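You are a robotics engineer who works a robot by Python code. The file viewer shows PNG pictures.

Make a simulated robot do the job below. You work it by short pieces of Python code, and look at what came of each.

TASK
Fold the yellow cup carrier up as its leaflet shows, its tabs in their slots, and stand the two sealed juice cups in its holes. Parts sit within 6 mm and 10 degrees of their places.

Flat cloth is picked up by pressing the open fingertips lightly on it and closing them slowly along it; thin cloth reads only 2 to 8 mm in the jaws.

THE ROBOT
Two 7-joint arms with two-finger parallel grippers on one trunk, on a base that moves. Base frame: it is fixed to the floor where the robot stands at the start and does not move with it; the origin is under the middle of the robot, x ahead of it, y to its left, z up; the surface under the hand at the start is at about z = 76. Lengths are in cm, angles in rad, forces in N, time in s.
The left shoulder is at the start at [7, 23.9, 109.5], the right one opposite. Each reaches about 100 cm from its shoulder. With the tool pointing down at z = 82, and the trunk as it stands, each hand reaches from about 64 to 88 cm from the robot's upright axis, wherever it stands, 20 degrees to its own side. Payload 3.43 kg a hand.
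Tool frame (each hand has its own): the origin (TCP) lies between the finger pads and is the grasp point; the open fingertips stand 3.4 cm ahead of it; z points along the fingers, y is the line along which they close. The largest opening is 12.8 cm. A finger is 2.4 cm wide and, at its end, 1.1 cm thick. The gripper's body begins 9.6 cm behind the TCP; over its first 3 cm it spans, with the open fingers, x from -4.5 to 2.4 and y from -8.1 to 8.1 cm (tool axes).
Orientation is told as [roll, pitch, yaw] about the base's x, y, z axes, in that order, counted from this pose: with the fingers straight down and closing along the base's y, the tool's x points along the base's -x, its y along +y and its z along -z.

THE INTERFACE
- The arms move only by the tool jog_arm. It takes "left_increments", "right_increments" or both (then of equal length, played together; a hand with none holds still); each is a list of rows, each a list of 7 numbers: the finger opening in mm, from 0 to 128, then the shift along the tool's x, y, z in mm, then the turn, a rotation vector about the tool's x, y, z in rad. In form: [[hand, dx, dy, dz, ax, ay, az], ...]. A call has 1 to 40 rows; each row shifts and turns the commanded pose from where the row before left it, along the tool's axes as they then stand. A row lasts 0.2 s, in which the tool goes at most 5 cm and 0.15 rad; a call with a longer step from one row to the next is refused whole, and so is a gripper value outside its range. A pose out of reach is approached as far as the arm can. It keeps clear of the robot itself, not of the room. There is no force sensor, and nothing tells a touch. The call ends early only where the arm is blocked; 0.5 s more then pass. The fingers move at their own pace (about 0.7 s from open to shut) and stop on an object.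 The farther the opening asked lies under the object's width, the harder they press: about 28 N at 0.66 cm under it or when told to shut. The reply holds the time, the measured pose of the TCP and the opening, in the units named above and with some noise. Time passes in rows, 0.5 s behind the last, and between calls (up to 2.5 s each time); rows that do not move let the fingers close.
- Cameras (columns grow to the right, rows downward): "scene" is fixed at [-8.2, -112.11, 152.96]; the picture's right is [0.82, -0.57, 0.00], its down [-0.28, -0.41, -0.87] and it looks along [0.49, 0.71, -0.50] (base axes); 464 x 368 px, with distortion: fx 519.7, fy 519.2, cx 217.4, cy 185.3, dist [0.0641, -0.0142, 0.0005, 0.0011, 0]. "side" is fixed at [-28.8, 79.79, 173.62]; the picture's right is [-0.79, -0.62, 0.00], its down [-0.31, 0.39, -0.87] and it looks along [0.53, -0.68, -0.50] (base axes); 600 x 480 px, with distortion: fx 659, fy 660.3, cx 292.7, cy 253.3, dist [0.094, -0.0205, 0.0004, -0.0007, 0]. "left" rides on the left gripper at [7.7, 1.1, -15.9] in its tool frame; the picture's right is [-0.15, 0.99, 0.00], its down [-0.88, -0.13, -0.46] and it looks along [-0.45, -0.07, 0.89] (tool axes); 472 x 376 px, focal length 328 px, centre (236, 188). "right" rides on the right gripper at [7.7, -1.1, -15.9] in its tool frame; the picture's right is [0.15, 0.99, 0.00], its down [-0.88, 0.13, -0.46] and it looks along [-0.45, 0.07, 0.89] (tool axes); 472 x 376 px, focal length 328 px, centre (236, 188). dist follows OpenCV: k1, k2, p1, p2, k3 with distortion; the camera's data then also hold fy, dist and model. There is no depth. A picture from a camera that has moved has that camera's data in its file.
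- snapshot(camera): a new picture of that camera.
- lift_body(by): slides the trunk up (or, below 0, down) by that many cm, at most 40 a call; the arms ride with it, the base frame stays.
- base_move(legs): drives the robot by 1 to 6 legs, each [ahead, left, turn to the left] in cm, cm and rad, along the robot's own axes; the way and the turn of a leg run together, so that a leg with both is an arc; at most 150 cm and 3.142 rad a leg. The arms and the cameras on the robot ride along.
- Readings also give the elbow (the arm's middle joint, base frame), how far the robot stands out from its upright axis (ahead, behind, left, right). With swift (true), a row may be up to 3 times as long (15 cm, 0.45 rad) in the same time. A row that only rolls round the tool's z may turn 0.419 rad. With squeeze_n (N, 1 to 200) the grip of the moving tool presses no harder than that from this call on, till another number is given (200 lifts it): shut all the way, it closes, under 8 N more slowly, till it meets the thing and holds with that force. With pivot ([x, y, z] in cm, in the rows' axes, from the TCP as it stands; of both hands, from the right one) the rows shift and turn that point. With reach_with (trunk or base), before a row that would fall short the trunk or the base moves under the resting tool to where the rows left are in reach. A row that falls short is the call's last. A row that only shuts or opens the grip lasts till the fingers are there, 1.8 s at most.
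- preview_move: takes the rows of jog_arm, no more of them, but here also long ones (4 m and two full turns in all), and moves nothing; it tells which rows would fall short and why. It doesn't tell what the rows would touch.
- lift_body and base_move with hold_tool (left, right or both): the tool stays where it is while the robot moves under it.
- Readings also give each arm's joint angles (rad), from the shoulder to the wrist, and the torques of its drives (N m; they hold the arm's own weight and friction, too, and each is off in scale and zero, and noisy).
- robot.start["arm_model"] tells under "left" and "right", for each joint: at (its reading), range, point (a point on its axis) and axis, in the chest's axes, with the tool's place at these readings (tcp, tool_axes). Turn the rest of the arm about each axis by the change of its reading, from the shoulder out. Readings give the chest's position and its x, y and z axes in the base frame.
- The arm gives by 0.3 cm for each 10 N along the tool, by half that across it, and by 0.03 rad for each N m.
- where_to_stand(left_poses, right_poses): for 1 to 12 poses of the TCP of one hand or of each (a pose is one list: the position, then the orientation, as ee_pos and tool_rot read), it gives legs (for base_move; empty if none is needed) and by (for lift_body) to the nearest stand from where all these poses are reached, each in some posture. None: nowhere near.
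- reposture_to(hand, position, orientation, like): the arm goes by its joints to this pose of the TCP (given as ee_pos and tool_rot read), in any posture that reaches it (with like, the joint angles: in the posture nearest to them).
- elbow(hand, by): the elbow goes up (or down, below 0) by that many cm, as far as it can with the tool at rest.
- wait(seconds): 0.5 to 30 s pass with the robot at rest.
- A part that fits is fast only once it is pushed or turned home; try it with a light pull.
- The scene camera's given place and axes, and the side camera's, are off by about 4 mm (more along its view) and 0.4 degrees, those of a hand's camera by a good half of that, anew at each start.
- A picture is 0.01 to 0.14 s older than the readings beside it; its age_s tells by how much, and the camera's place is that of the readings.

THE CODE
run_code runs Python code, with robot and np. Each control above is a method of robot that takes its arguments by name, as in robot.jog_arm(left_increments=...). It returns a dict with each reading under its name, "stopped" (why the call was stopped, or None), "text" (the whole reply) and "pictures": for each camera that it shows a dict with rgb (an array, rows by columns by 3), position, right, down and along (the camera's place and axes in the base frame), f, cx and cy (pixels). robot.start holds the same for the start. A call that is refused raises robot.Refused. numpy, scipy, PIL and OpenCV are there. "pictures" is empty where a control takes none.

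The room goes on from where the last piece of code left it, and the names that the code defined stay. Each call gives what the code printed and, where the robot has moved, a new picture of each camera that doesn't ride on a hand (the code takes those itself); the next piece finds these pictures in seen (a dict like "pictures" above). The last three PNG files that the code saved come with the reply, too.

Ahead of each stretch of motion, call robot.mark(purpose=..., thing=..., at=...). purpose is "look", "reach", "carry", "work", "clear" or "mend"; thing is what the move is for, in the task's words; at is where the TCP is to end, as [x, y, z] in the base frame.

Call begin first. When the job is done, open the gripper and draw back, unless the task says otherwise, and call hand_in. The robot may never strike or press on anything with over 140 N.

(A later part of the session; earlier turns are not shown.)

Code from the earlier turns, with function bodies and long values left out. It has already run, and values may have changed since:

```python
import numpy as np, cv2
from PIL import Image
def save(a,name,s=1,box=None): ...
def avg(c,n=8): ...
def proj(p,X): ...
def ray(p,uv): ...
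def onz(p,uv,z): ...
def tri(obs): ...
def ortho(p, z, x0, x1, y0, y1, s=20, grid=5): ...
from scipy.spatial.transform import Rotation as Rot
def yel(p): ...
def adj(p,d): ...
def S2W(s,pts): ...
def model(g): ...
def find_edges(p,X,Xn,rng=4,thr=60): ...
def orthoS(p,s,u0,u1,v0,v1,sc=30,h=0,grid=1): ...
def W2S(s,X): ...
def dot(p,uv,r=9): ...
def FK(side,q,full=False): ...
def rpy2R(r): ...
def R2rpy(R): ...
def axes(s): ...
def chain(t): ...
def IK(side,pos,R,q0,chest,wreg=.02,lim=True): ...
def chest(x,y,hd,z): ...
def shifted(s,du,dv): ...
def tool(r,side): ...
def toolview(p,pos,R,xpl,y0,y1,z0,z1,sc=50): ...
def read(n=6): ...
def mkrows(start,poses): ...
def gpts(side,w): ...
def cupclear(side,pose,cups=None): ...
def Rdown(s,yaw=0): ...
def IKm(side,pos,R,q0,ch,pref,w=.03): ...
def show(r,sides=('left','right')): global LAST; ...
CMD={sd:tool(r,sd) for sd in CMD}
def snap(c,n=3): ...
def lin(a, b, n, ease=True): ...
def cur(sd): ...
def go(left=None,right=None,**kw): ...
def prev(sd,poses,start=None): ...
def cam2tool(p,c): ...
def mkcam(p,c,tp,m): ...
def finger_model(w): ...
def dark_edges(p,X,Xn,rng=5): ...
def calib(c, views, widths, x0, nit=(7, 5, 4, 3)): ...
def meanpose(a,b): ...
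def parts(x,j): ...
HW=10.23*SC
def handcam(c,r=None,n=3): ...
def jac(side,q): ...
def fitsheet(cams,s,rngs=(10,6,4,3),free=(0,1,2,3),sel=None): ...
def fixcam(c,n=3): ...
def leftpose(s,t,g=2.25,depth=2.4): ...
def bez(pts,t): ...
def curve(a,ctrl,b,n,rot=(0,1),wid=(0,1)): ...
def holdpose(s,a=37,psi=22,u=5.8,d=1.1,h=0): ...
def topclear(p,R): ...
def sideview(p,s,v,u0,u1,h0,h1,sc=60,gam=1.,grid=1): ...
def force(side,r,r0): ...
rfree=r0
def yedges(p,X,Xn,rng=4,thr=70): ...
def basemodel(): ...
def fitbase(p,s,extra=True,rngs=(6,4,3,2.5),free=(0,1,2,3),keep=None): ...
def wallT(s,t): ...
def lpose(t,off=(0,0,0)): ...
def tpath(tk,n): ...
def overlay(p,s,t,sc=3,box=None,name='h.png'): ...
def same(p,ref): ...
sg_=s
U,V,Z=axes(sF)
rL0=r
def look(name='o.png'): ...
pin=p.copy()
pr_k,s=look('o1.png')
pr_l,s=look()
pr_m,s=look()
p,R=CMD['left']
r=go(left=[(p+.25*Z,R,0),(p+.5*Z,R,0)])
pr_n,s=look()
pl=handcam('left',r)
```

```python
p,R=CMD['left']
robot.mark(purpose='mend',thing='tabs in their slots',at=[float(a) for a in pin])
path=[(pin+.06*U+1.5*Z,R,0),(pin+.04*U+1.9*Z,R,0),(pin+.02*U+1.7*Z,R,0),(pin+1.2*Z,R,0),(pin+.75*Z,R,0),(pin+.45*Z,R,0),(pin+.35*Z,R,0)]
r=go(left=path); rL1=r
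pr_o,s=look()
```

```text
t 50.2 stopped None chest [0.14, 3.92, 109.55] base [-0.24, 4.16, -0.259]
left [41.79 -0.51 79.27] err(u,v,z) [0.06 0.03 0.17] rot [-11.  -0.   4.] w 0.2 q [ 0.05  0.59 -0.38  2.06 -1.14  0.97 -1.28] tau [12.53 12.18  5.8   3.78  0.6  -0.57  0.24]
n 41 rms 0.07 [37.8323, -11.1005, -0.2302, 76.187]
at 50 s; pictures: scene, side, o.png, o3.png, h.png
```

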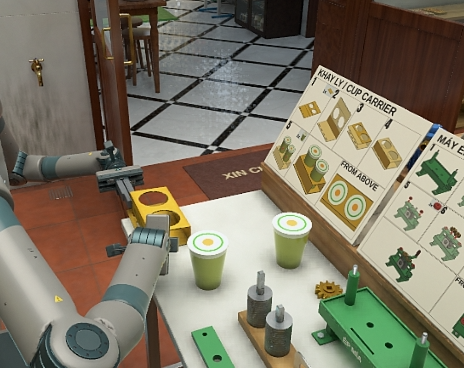

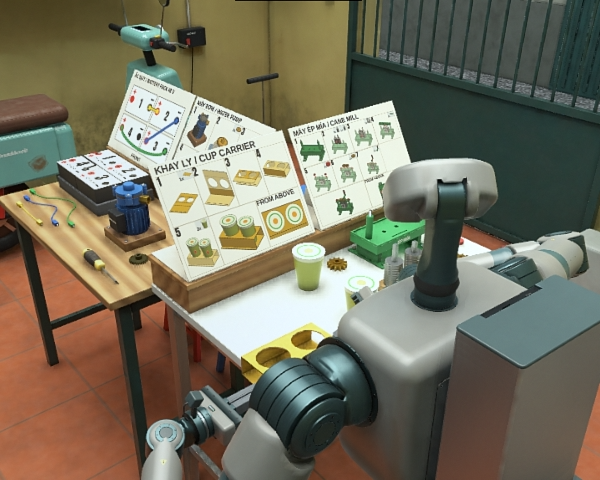

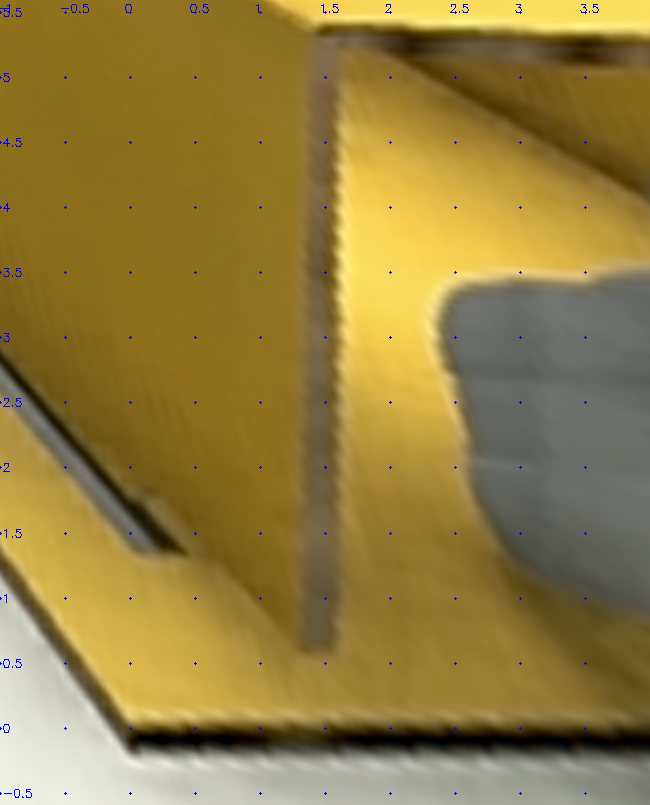

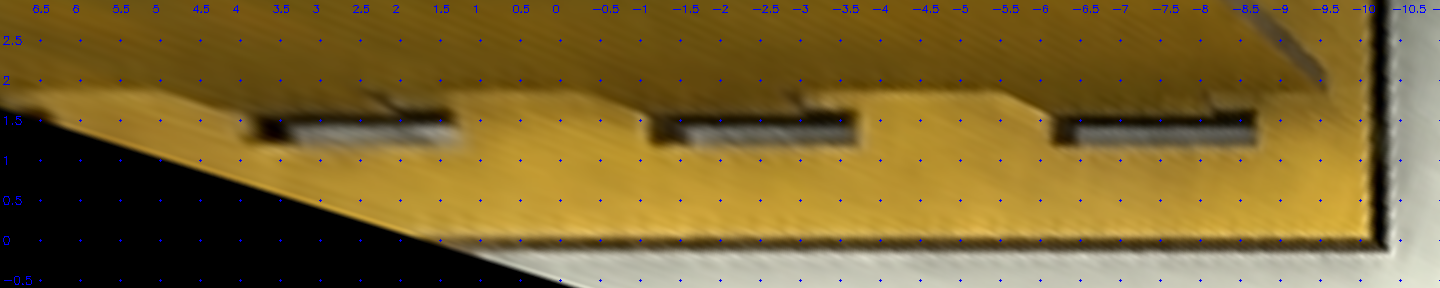

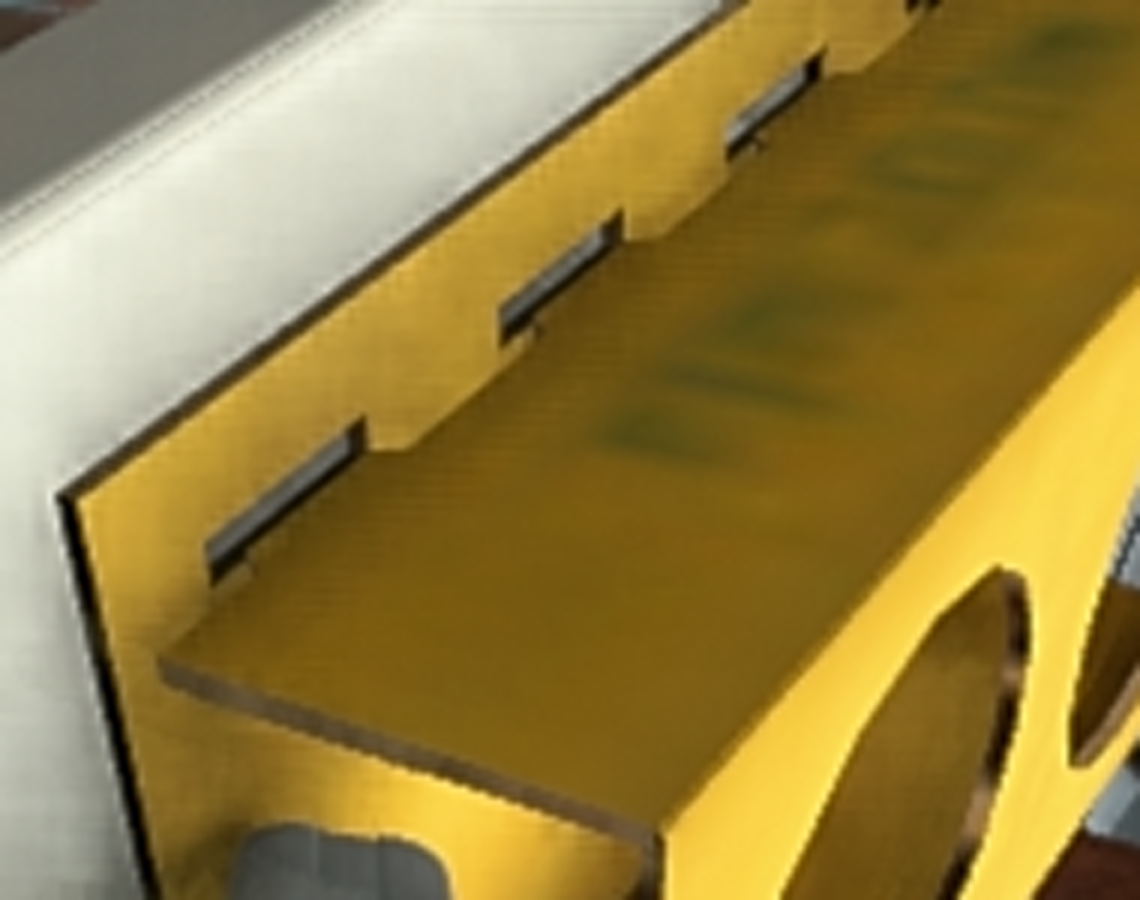

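```python
p,R=CMD['left']
r=go(left=[(p-.15*Z,R,0),(p-.3*Z,R,0),(p-.42*Z,R,0)])
print(force('left',r,rL1)); pr_p,s=look('o1.png')
r=go(left=[(p-.6*Z,R,0),(p-.8*Z,R,0),(p-.98*Z,R,0),(p-1.1*Z,R,0)])
print(force('left',r,rL1),'right',force('right',r,rfree)); pr_q,s=look()
Image.fromarray(np.vstack([orthoS(p_,sg_,-.6,3,-11,7,80,0,.5) for p_ in [pr_p,pr_q]])).save('o3.png')
Image.fromarray(np.hstack([sideview(p_,sg_,-HW,-.5,4,-.6,5.6,130,.8,.5) for p_ in [pr_p,pr_q]])).save('o.png')
```

```text
t 51.0 stopped None chest [0.11, 3.93, 109.56] base [-0.24, 4.15, -0.259]
left [41.7  -0.61 78.93] err(u,v,z) [-0.   -0.09  0.25] rot [-12.  -1.   7.] w 0.2 q [ 0.05  0.59 -0.38  2.05 -1.14  0.98 -1.29] tau [10.48 13.91  4.29  1.38 -0.72 -0.16  0.18]
[ 0.27 -0.83  6.6 ]
n 35 rms 0.05 [37.8166, -11.0987, -0.2287, 76.187]
t 52.0 stopped None chest [0.07, 4.03, 109.38] base [-0.23, 4.15, -0.259]
left [41.69 -0.61 78.89] err(u,v,z) [-0.01 -0.09  0.89] rot [-20.  -6.   9.] w 0.2 q [ 0.04  0.58 -0.38  2.04 -1.13  0.98 -1.31] tau [ 5.24 16.09 -0.2  -4.81 -3.33  0.82  0.28]
[-0.28  2.52 23.43] right [ 1.58 -0.2   8.91]
n 37 rms 0.07 [37.8129, -11.099, -0.2275, 76.187]
at 52 s; pictures: scene, side, h.png, o3.png, o.png
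```

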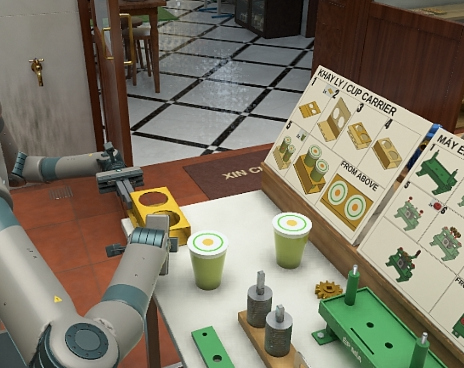

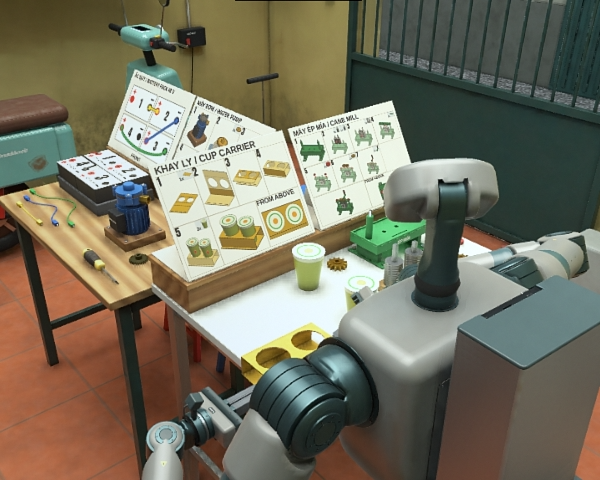

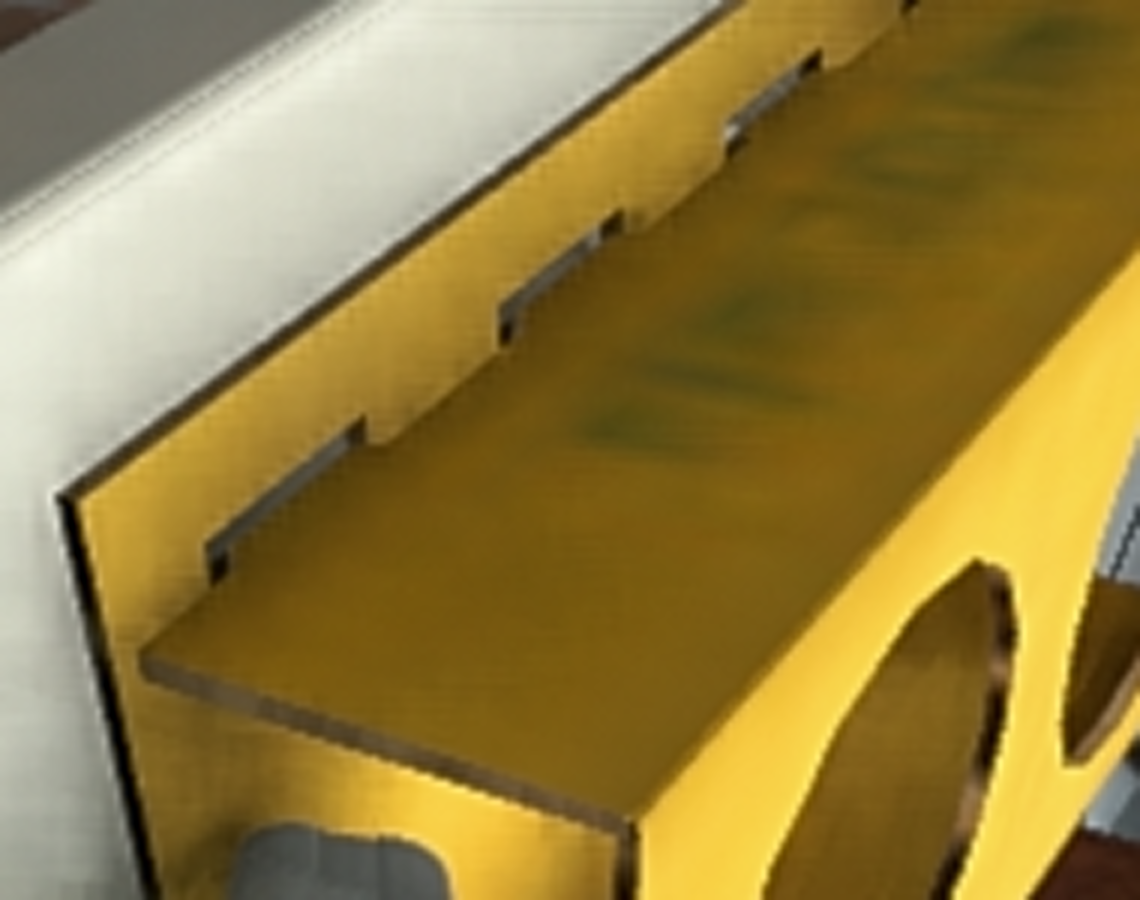

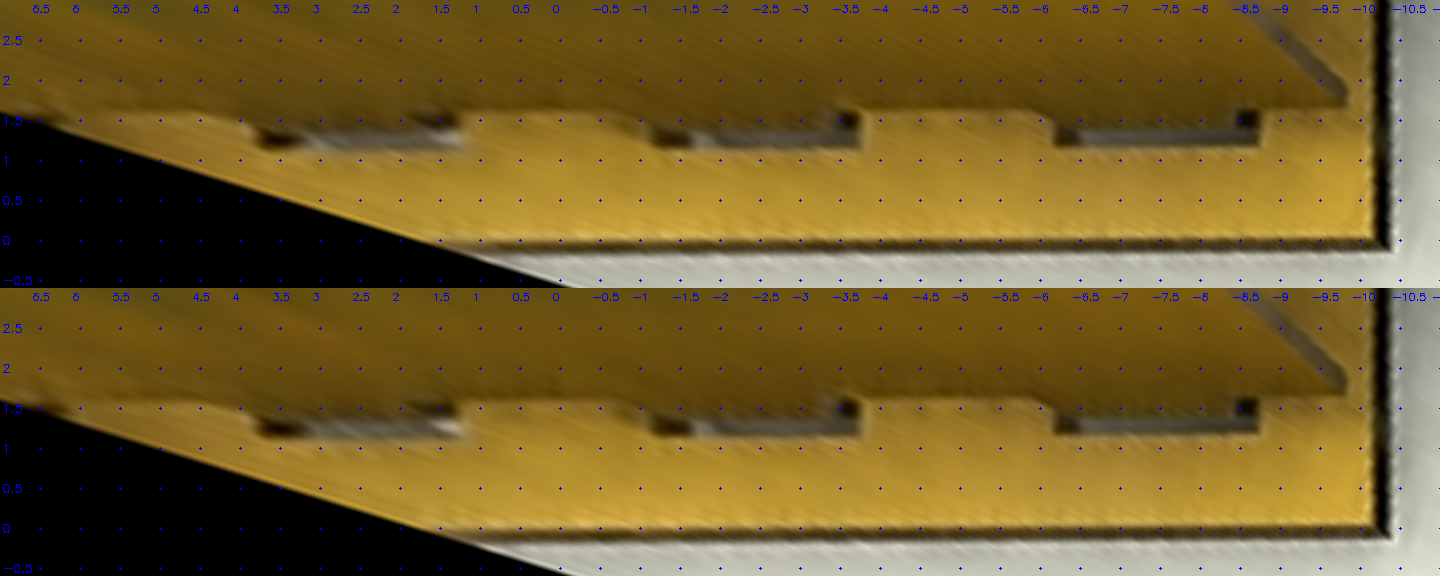

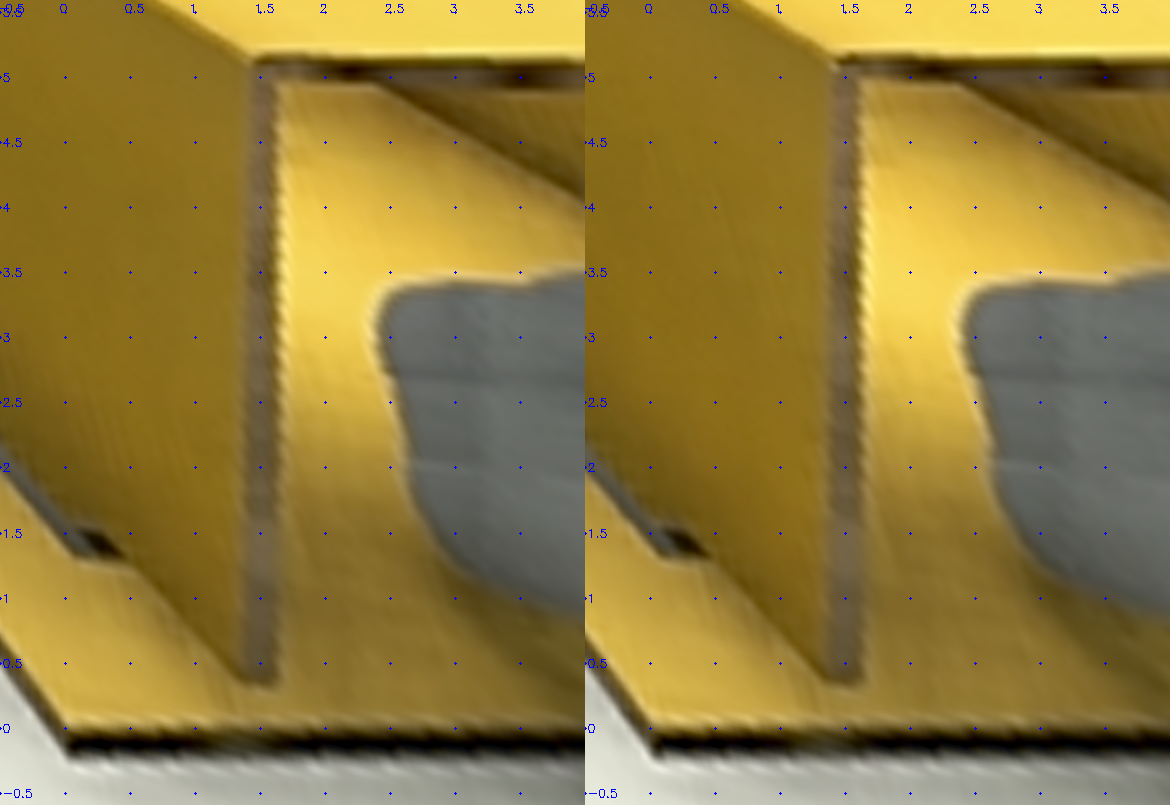

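```python
p,R=CMD['left']
r=go(left=[(p+.4*Z,R,0),(p+.78*Z-.03*U,R,0),(p+.85*Z-.12*U,R,0),(p+.78*Z-.19*U,R,0),(p+.65*Z-.19*U,R,0),(p+.55*Z-.19*U,R,0)])
print(force('left',r,rL1),'right',force('right',r,rfree)); pr_r,s=look()
```

```text
t 53.3 stopped None chest [0.02, 3.81, 109.43] base [-0.24, 4.15, -0.259]
left [41.54 -0.45 79.  ] err(u,v,z) [-0.    0.03  0.45] rot [-21.  -3.  10.] w 0.2 q [ 0.04  0.58 -0.38  2.05 -1.14  0.97 -1.3 ] tau [10.58 13.57  4.13  2.69 -0.64  0.19  0.32]
[ 2.17 -0.81  4.75] right [-0.07 -1.42  9.63]
n 37 rms 0.06 [37.7694, -11.1224, -0.2244, 76.187]
at 53 s; pictures: scene, side, o.png, o3.png, h.png
```

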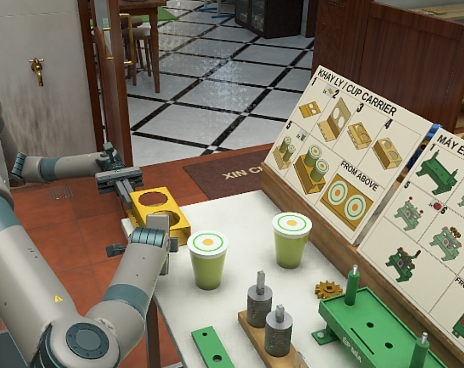

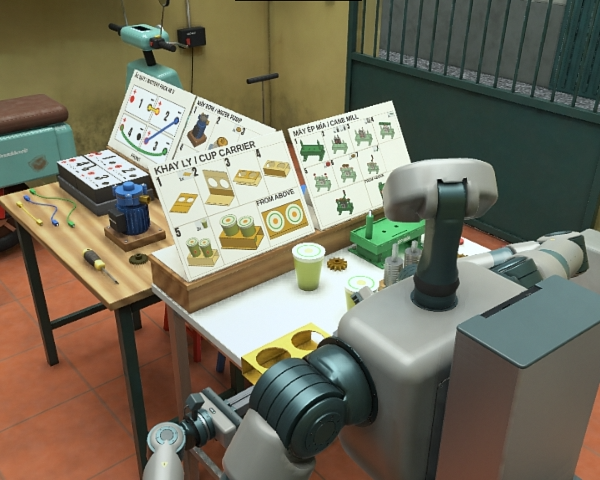

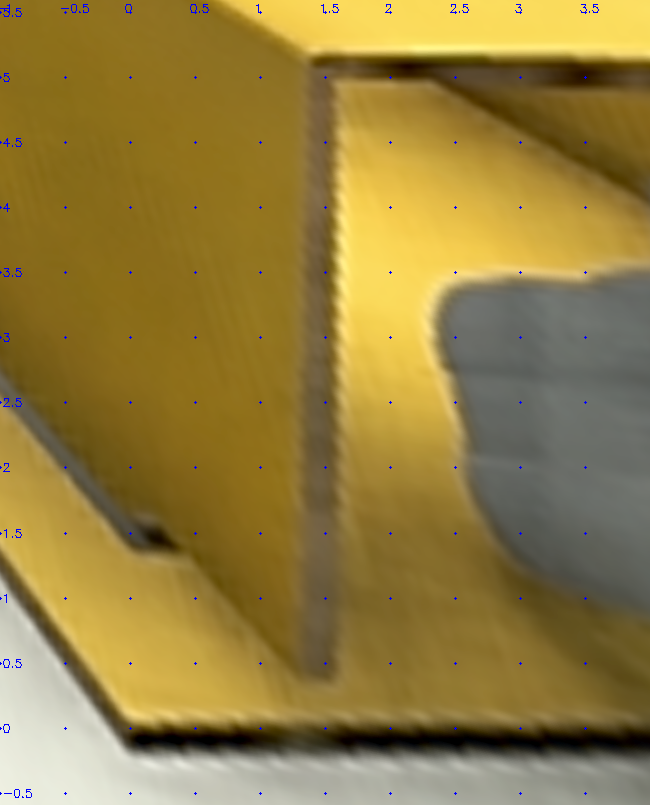

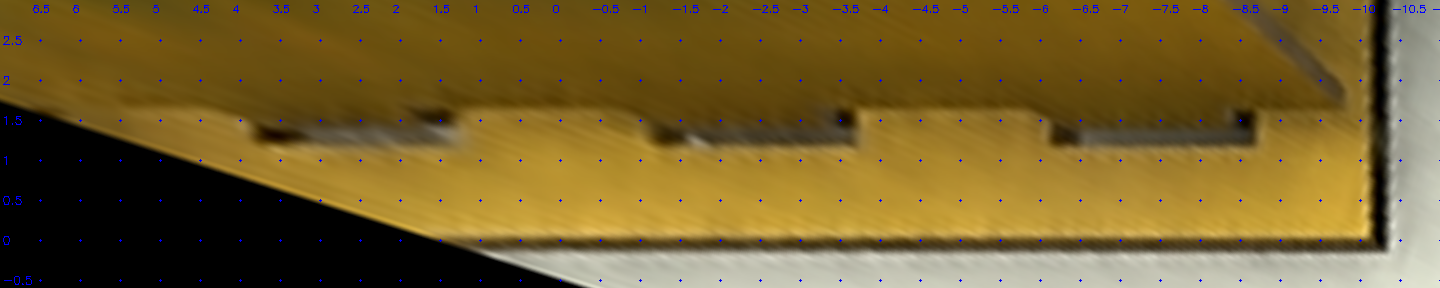

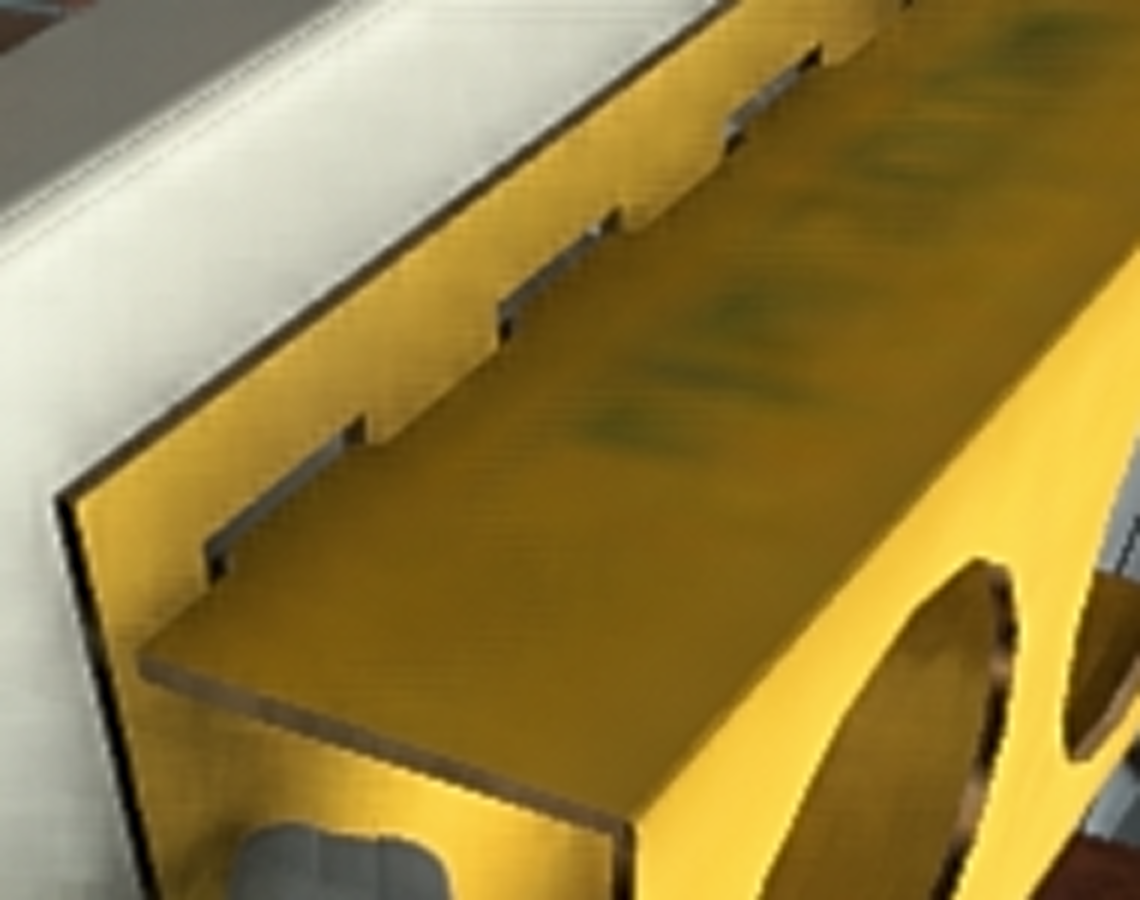

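```python
p,R=CMD['left']; Rz=lambda a: Rot.from_euler('z',a).as_matrix()
r=go(left=[(p+.35*Z,R,0),(p+.6*Z,Rz(-.004)@R,0),(p+.68*Z+.04*U,Rz(-.011)@R,0)])
print(force('left',r,rL1),'right',force('right',r,rfree)); pr_s,s=look()
```

```text
t 54.4 stopped None chest [0.03, 3.78, 109.42] base [-0.24, 4.15, -0.259]
left [41.34 -0.51 79.47] err(u,v,z) [-0.23 -0.07  0.24] rot [-11.   5.  13.] w 0.2 q [ 0.05  0.59 -0.38  2.06 -1.14  0.98 -1.27] tau [13.51 13.42  7.46  4.85  0.8  -0.09  0.18]
[ 1.57 -5.69 -3.47] right [0.89 1.46 8.8 ]
n 41 rms 0.06 [37.8176, -11.1377, -0.2297, 76.187]
at 54 s; pictures: scene, side, o.png, o3.png, h.png
```

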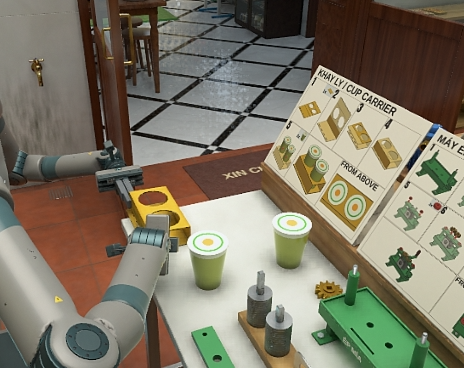

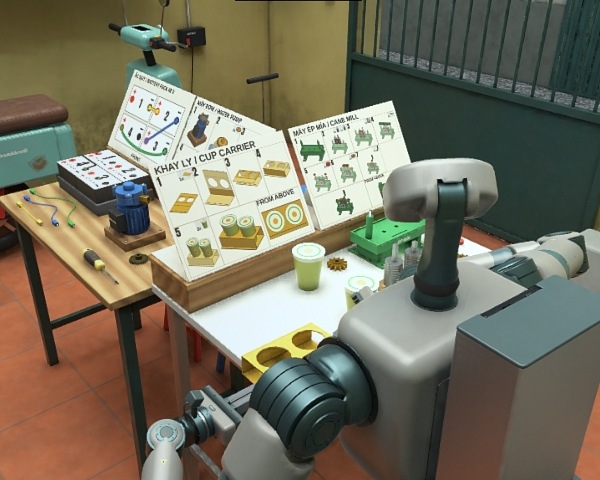

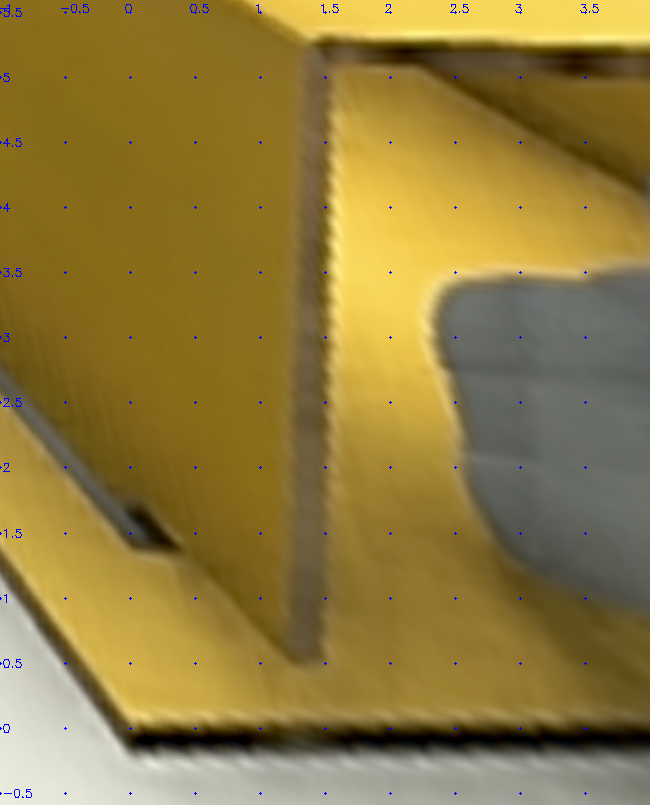

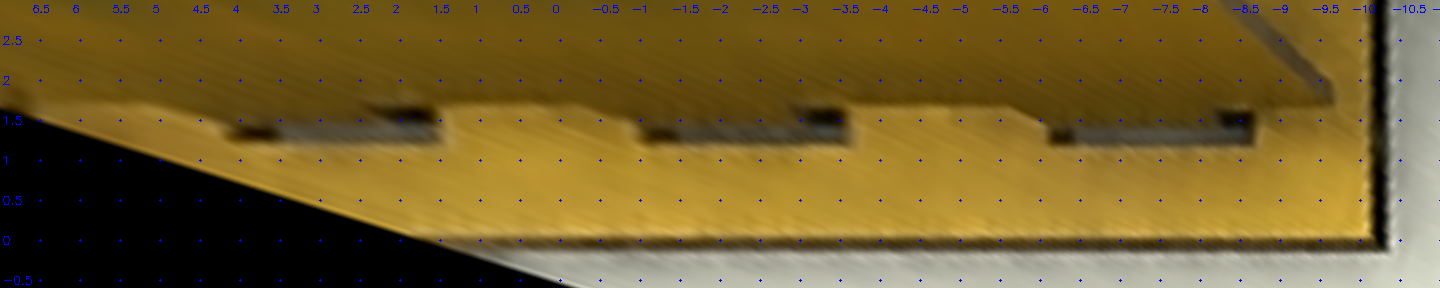

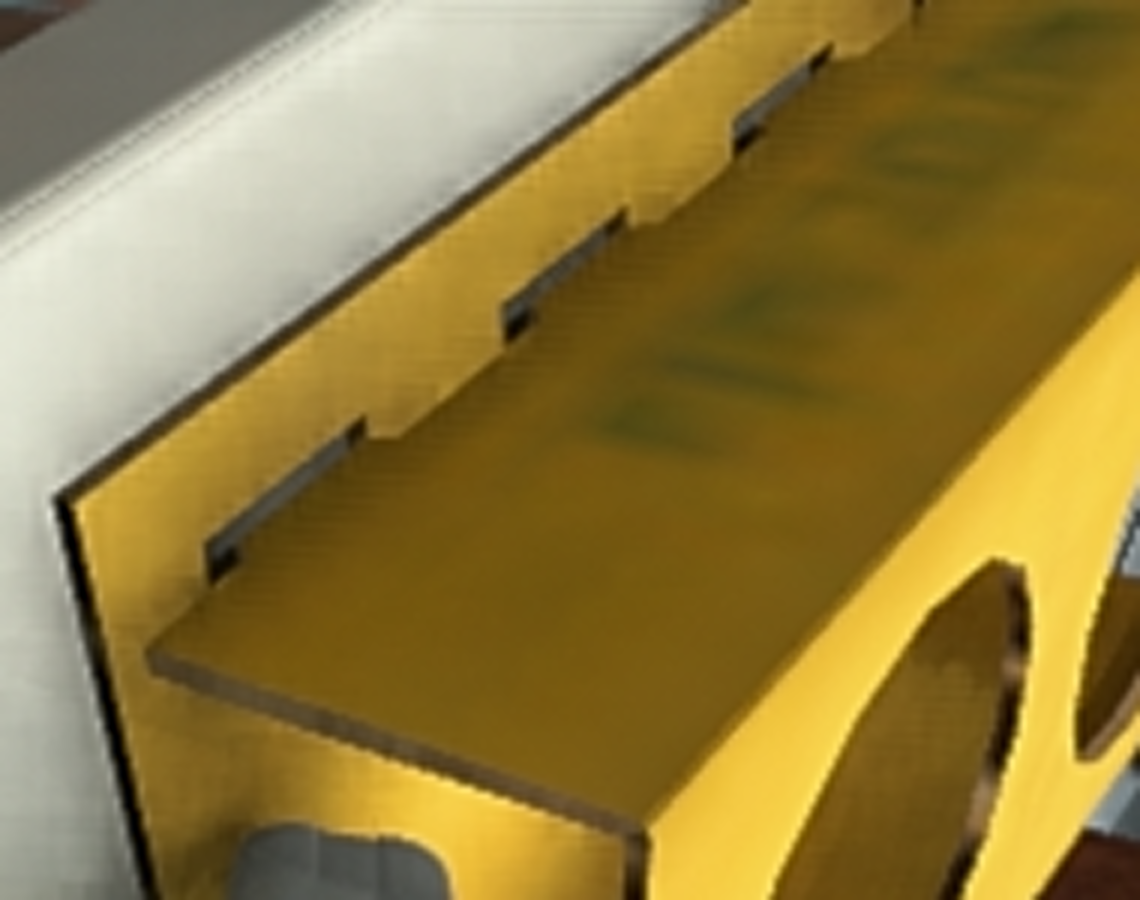

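```python
p,R=CMD['left']
r=go(left=[(p-.2*Z-.02*U,R,0),(p-.4*Z-.03*U,R,0),(p-.55*Z-.03*U,R,0),(p-.62*Z-.03*U,R,0)])
print(force('left',r,rL1),'right',force('right',r,rfree)); pr_t,s=look()
```

```text
t 55.5 stopped None chest [0.02, 3.82, 109.43] base [-0.24, 4.16, -0.259]
left [41.48 -0.39 78.76] err(u,v,z) [-0.09  0.07  0.15] rot [-20.  -2.   2.] w 0.19 q [ 0.05  0.58 -0.38  2.04 -1.13  0.99 -1.3 ] tau [11.42 13.48  6.02  4.16  0.03  0.25  0.35]
[ 3.06 -4.12  0.4 ] right [-0.45 -1.27  9.7 ]
n 37 rms 0.07 [37.8278, -11.1142, -0.2305, 76.187]
at 56 s; pictures: scene, side, o.png, o3.png, h.png
```

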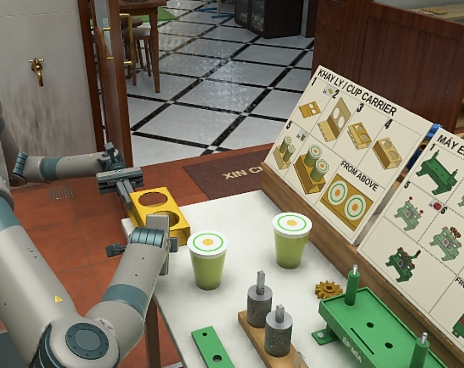

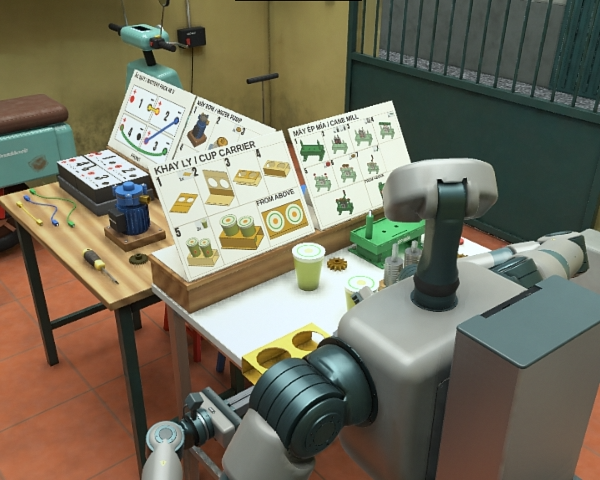

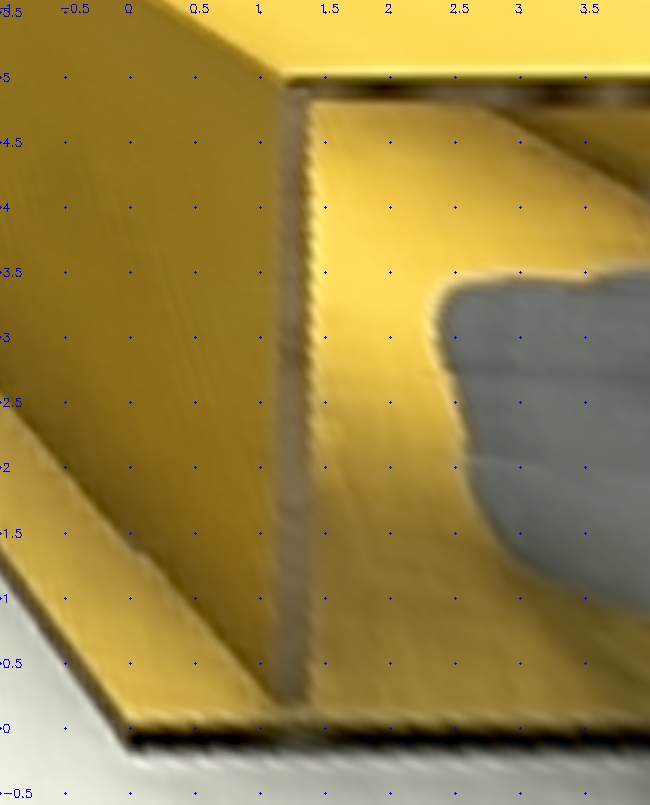

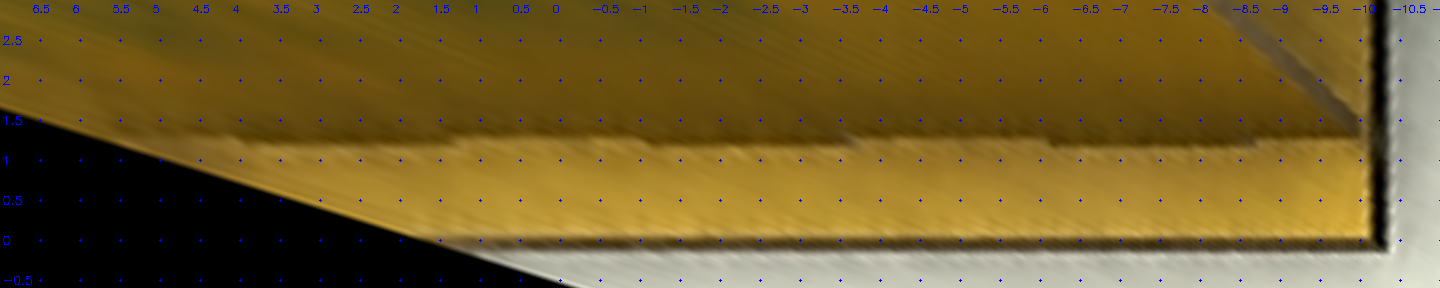

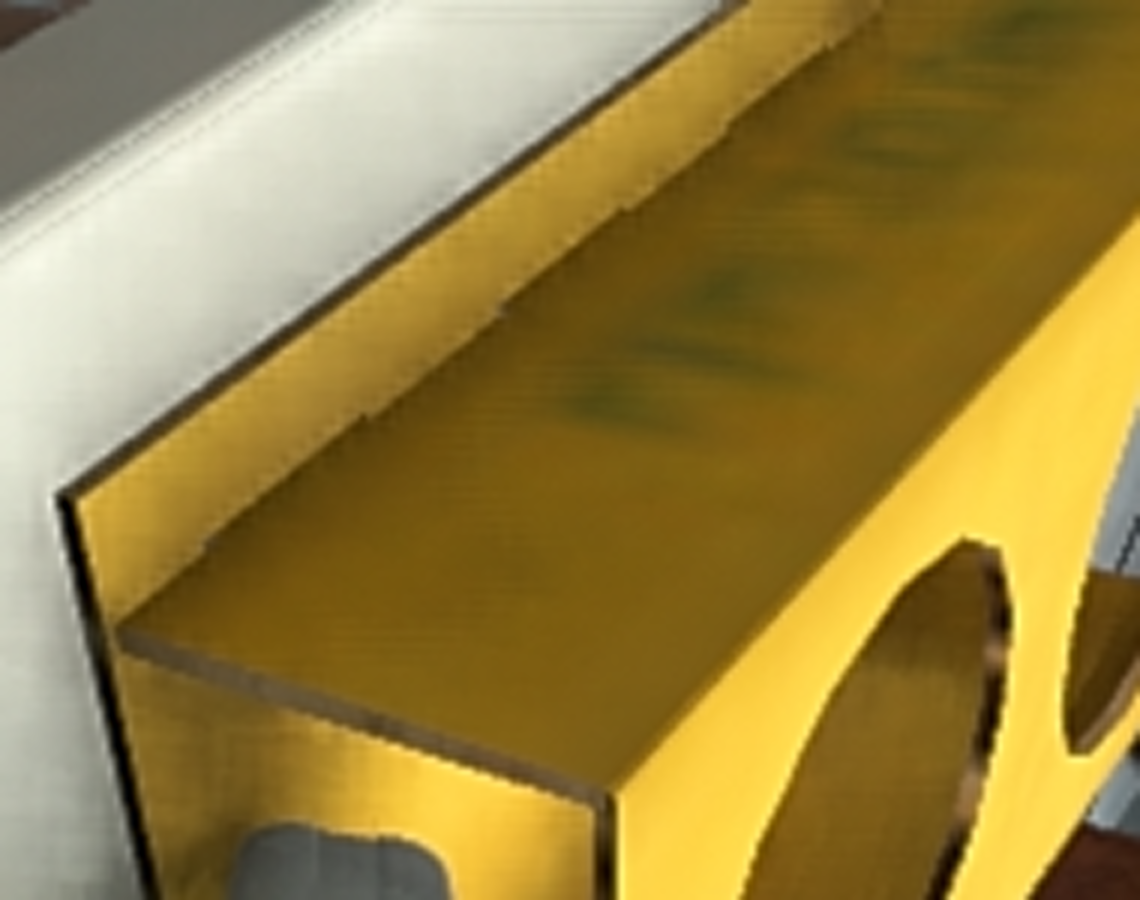

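```python
p,R=CMD['left']; pin2=p.copy()
robot.mark(purpose='work',thing='tabs in their slots',at=[float(a) for a in p-.1*Z])
r=go(left=[(p-.2*Z+.02*U,R,0),(p-.45*Z+.04*U,R,0),(p-.65*Z+.04*U,R,0),(p-.75*Z+.04*U,R,0)])
print(force('left',r,rL1),'right',force('right',r,rfree)); pr_u,s=look()
r=go(left=[(p-.4*Z+.04*U,R,0),(p+.04*U,R,0),(p+.3*Z+.04*U,R,0),(p+.5*Z+.04*U,R,0)])
print(force('left',r,rL1),'right',force('right',r,rfree)); pr_v,s=look()
Image.fromarray(np.vstack([orthoS(p_,sg_,-.6,3,-11,7,80,0,.5) for p_ in [pr_t,pr_u,pr_v]])).save('o3.png')
Image.fromarray(np.hstack([sideview(p_,sg_,-HW,-.5,3,-.6,5.6,130,.8,.5) for p_ in [pr_t,pr_u,pr_v]])).save('o.png')
```

```text
t 56.5 stopped None chest [0.12, 4.01, 109.58] base [-0.24, 4.15, -0.259]
left [41.62 -0.53 78.7 ] err(u,v,z) [ 0.04 -0.03  0.84] rot [-20.  -8.   3.] w 0.2 q [ 0.05  0.58 -0.38  2.03 -1.12  1.   -1.32] tau [ 6.89 16.04 -0.02 -1.62 -2.27  0.92  0.46]
[ 3.09  0.61 17.04] right [ 0.69 -1.72  9.2 ]
n 32 rms 0.04 [37.8378, -11.093, -0.2306, 76.187]
t 58.3 stopped None chest [0.23, 3.9, 109.49] base [-0.24, 4.15, -0.259]
left [41.65 -0.66 79.1 ] err(u,v,z) [ 0.1  -0.15 -0.01] rot [  2. -10.  -1.] w 0.2 q [ 0.06  0.6  -0.39  2.05 -1.15  0.99 -1.28] tau [12.14 13.89  8.98  4.57  0.89 -0.12  0.6 ]
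[ 2.38 -9.26 -3.3 ] right [-0.3  -0.35 10.1 ]
n 35 rms 0.06 [37.9842, -11.128, -0.2472, 76.187]
at 58 s; pictures: scene, side, h.png, o3.png, o.png
```

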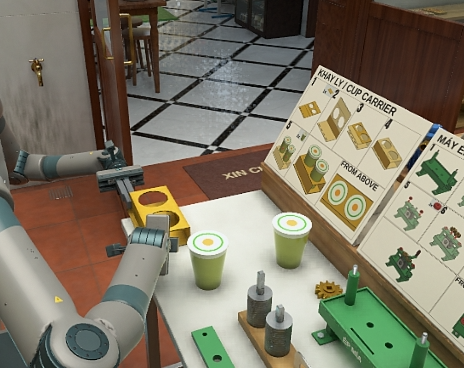

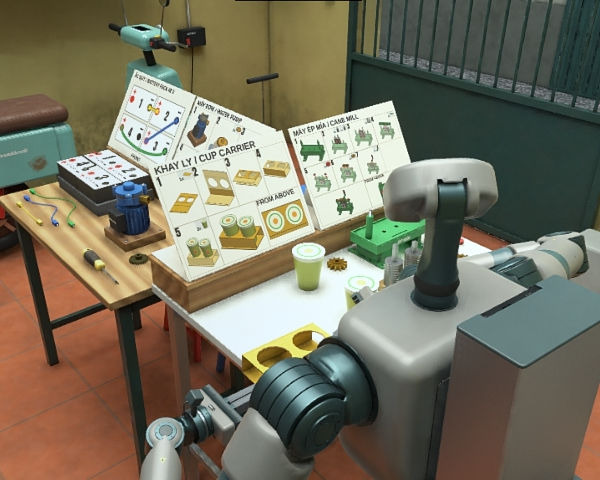

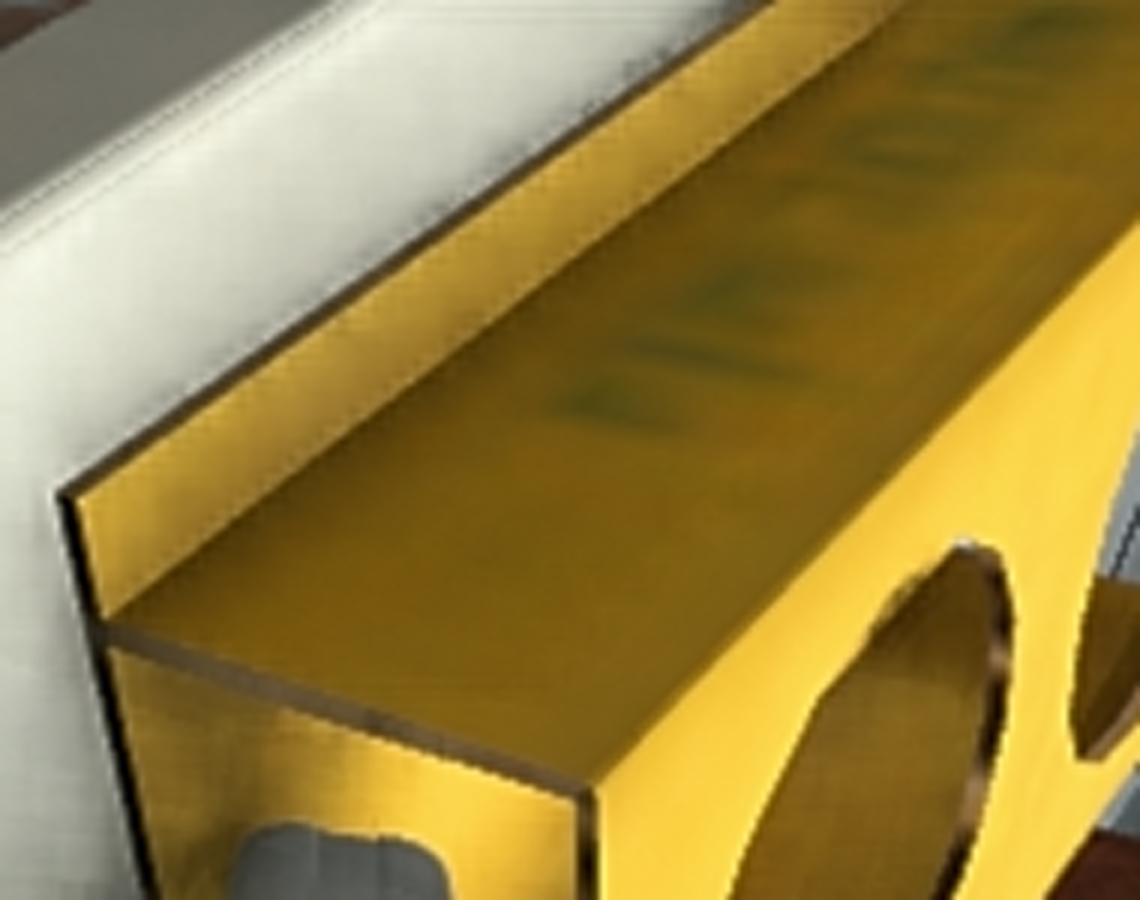

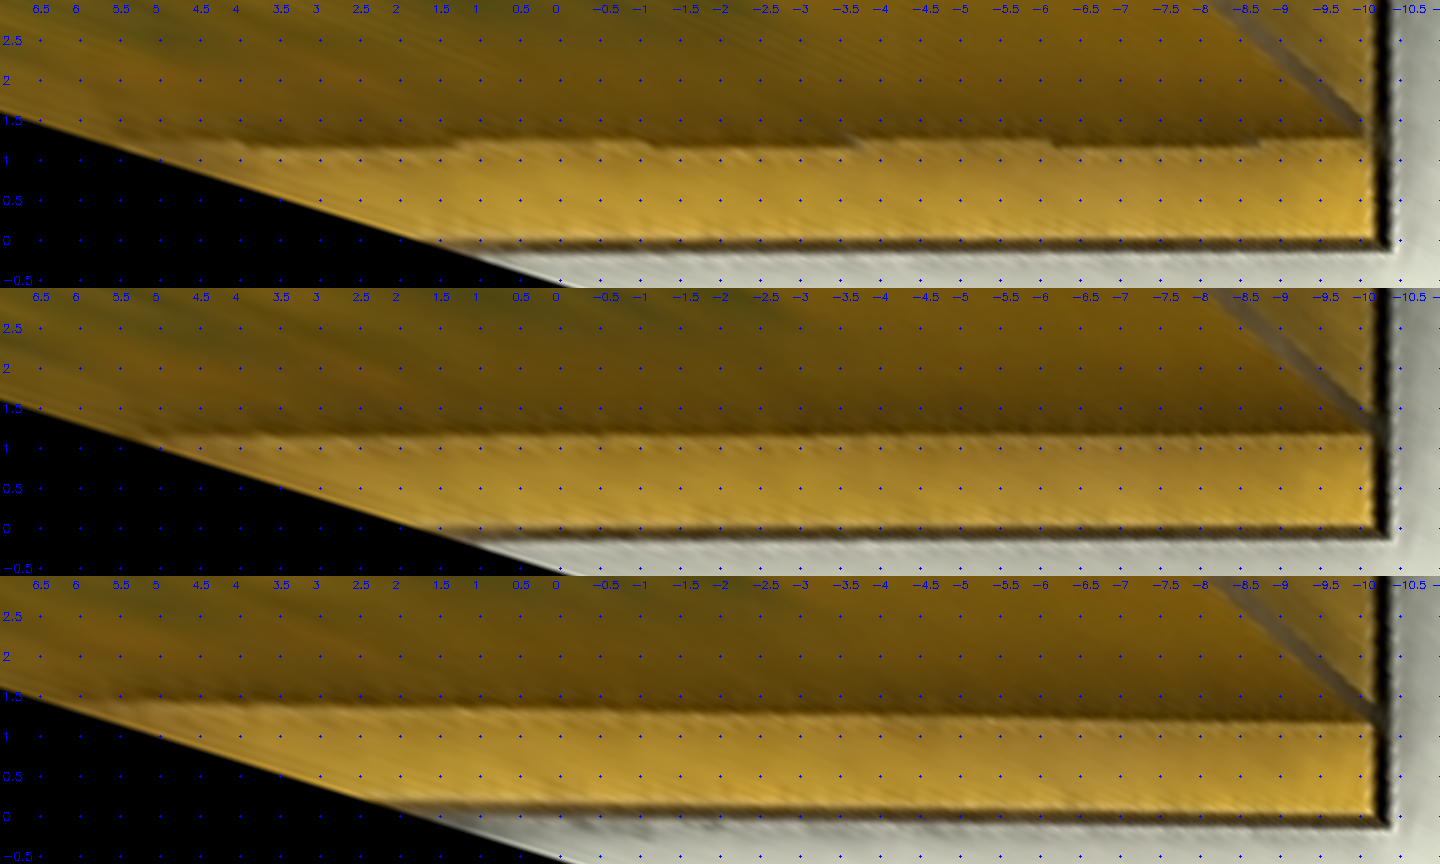

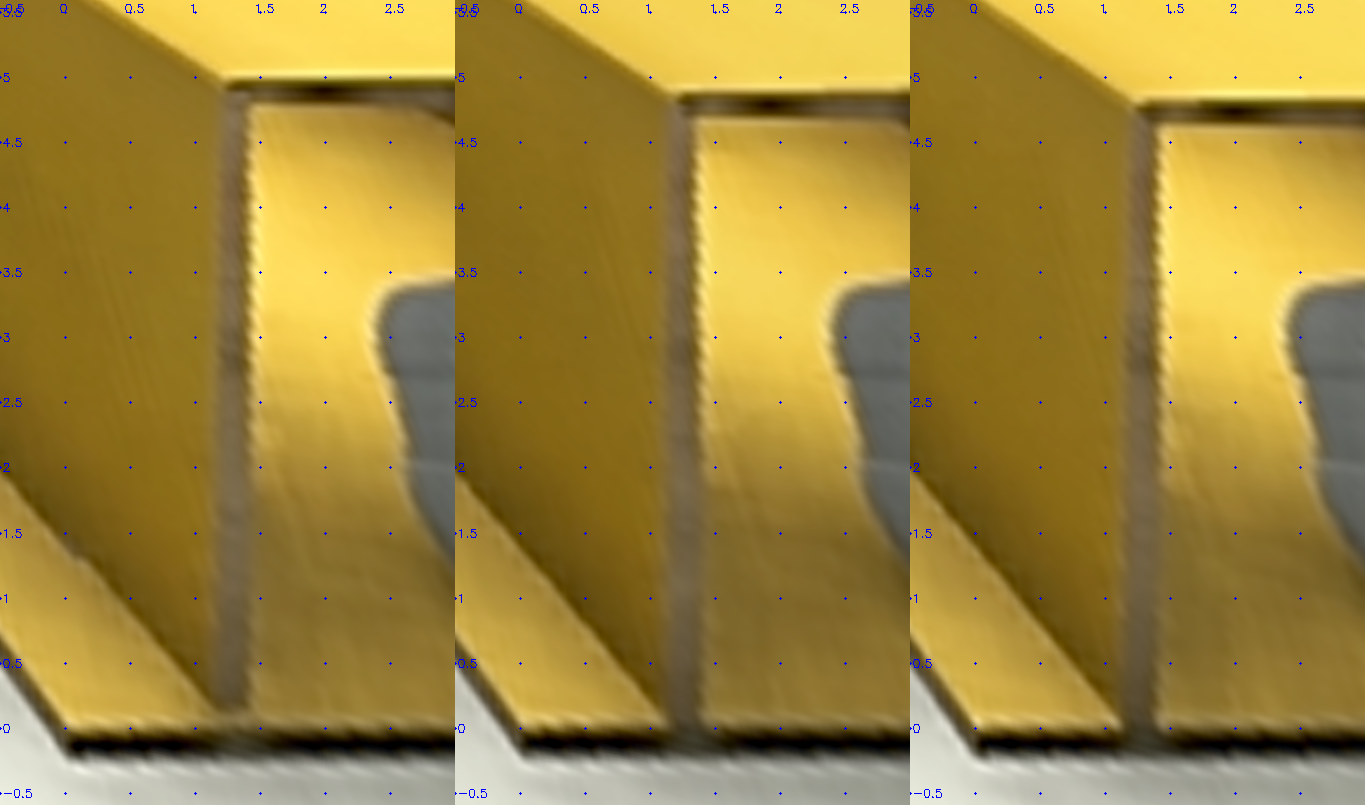

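```python
p,R=CMD['left']
r=go(left=[(p+.12*Z,R,0),(p+.25*Z,R,0)])
print(force('left',r,rL1),'right',force('right',r,rfree)); pr_w,s=look()
Image.fromarray(np.vstack([orthoS(p_,sg_,-.6,3,-11,7,80,0,.5) for p_ in [pr_v,pr_w]])).save('o3.png')
Image.fromarray(np.hstack([sideview(p_,sg_,-HW,-.5,3,-.6,5.6,130,.8,.5) for p_ in [pr_v,pr_w]])).save('o.png')
```

```text
t 59.0 stopped None chest [0.24, 3.89, 109.49] base [-0.24, 4.15, -0.259]
left [41.63 -0.58 79.26] err(u,v,z) [ 0.06 -0.08 -0.1 ] rot [10. -8.  3.] w 0.2 q [ 0.07  0.6  -0.39  2.07 -1.16  0.98 -1.26] tau [12.81 14.34  7.44  6.16  1.24 -0.19  0.51]
[ 4.95 -8.99 -5.11] right [-0.07  0.53  9.55]
n 35 rms 0.09 [38.0424, -11.133, -0.2531, 76.187]
at 59 s; pictures: scene, side, h.png, o3.png, o.png
```

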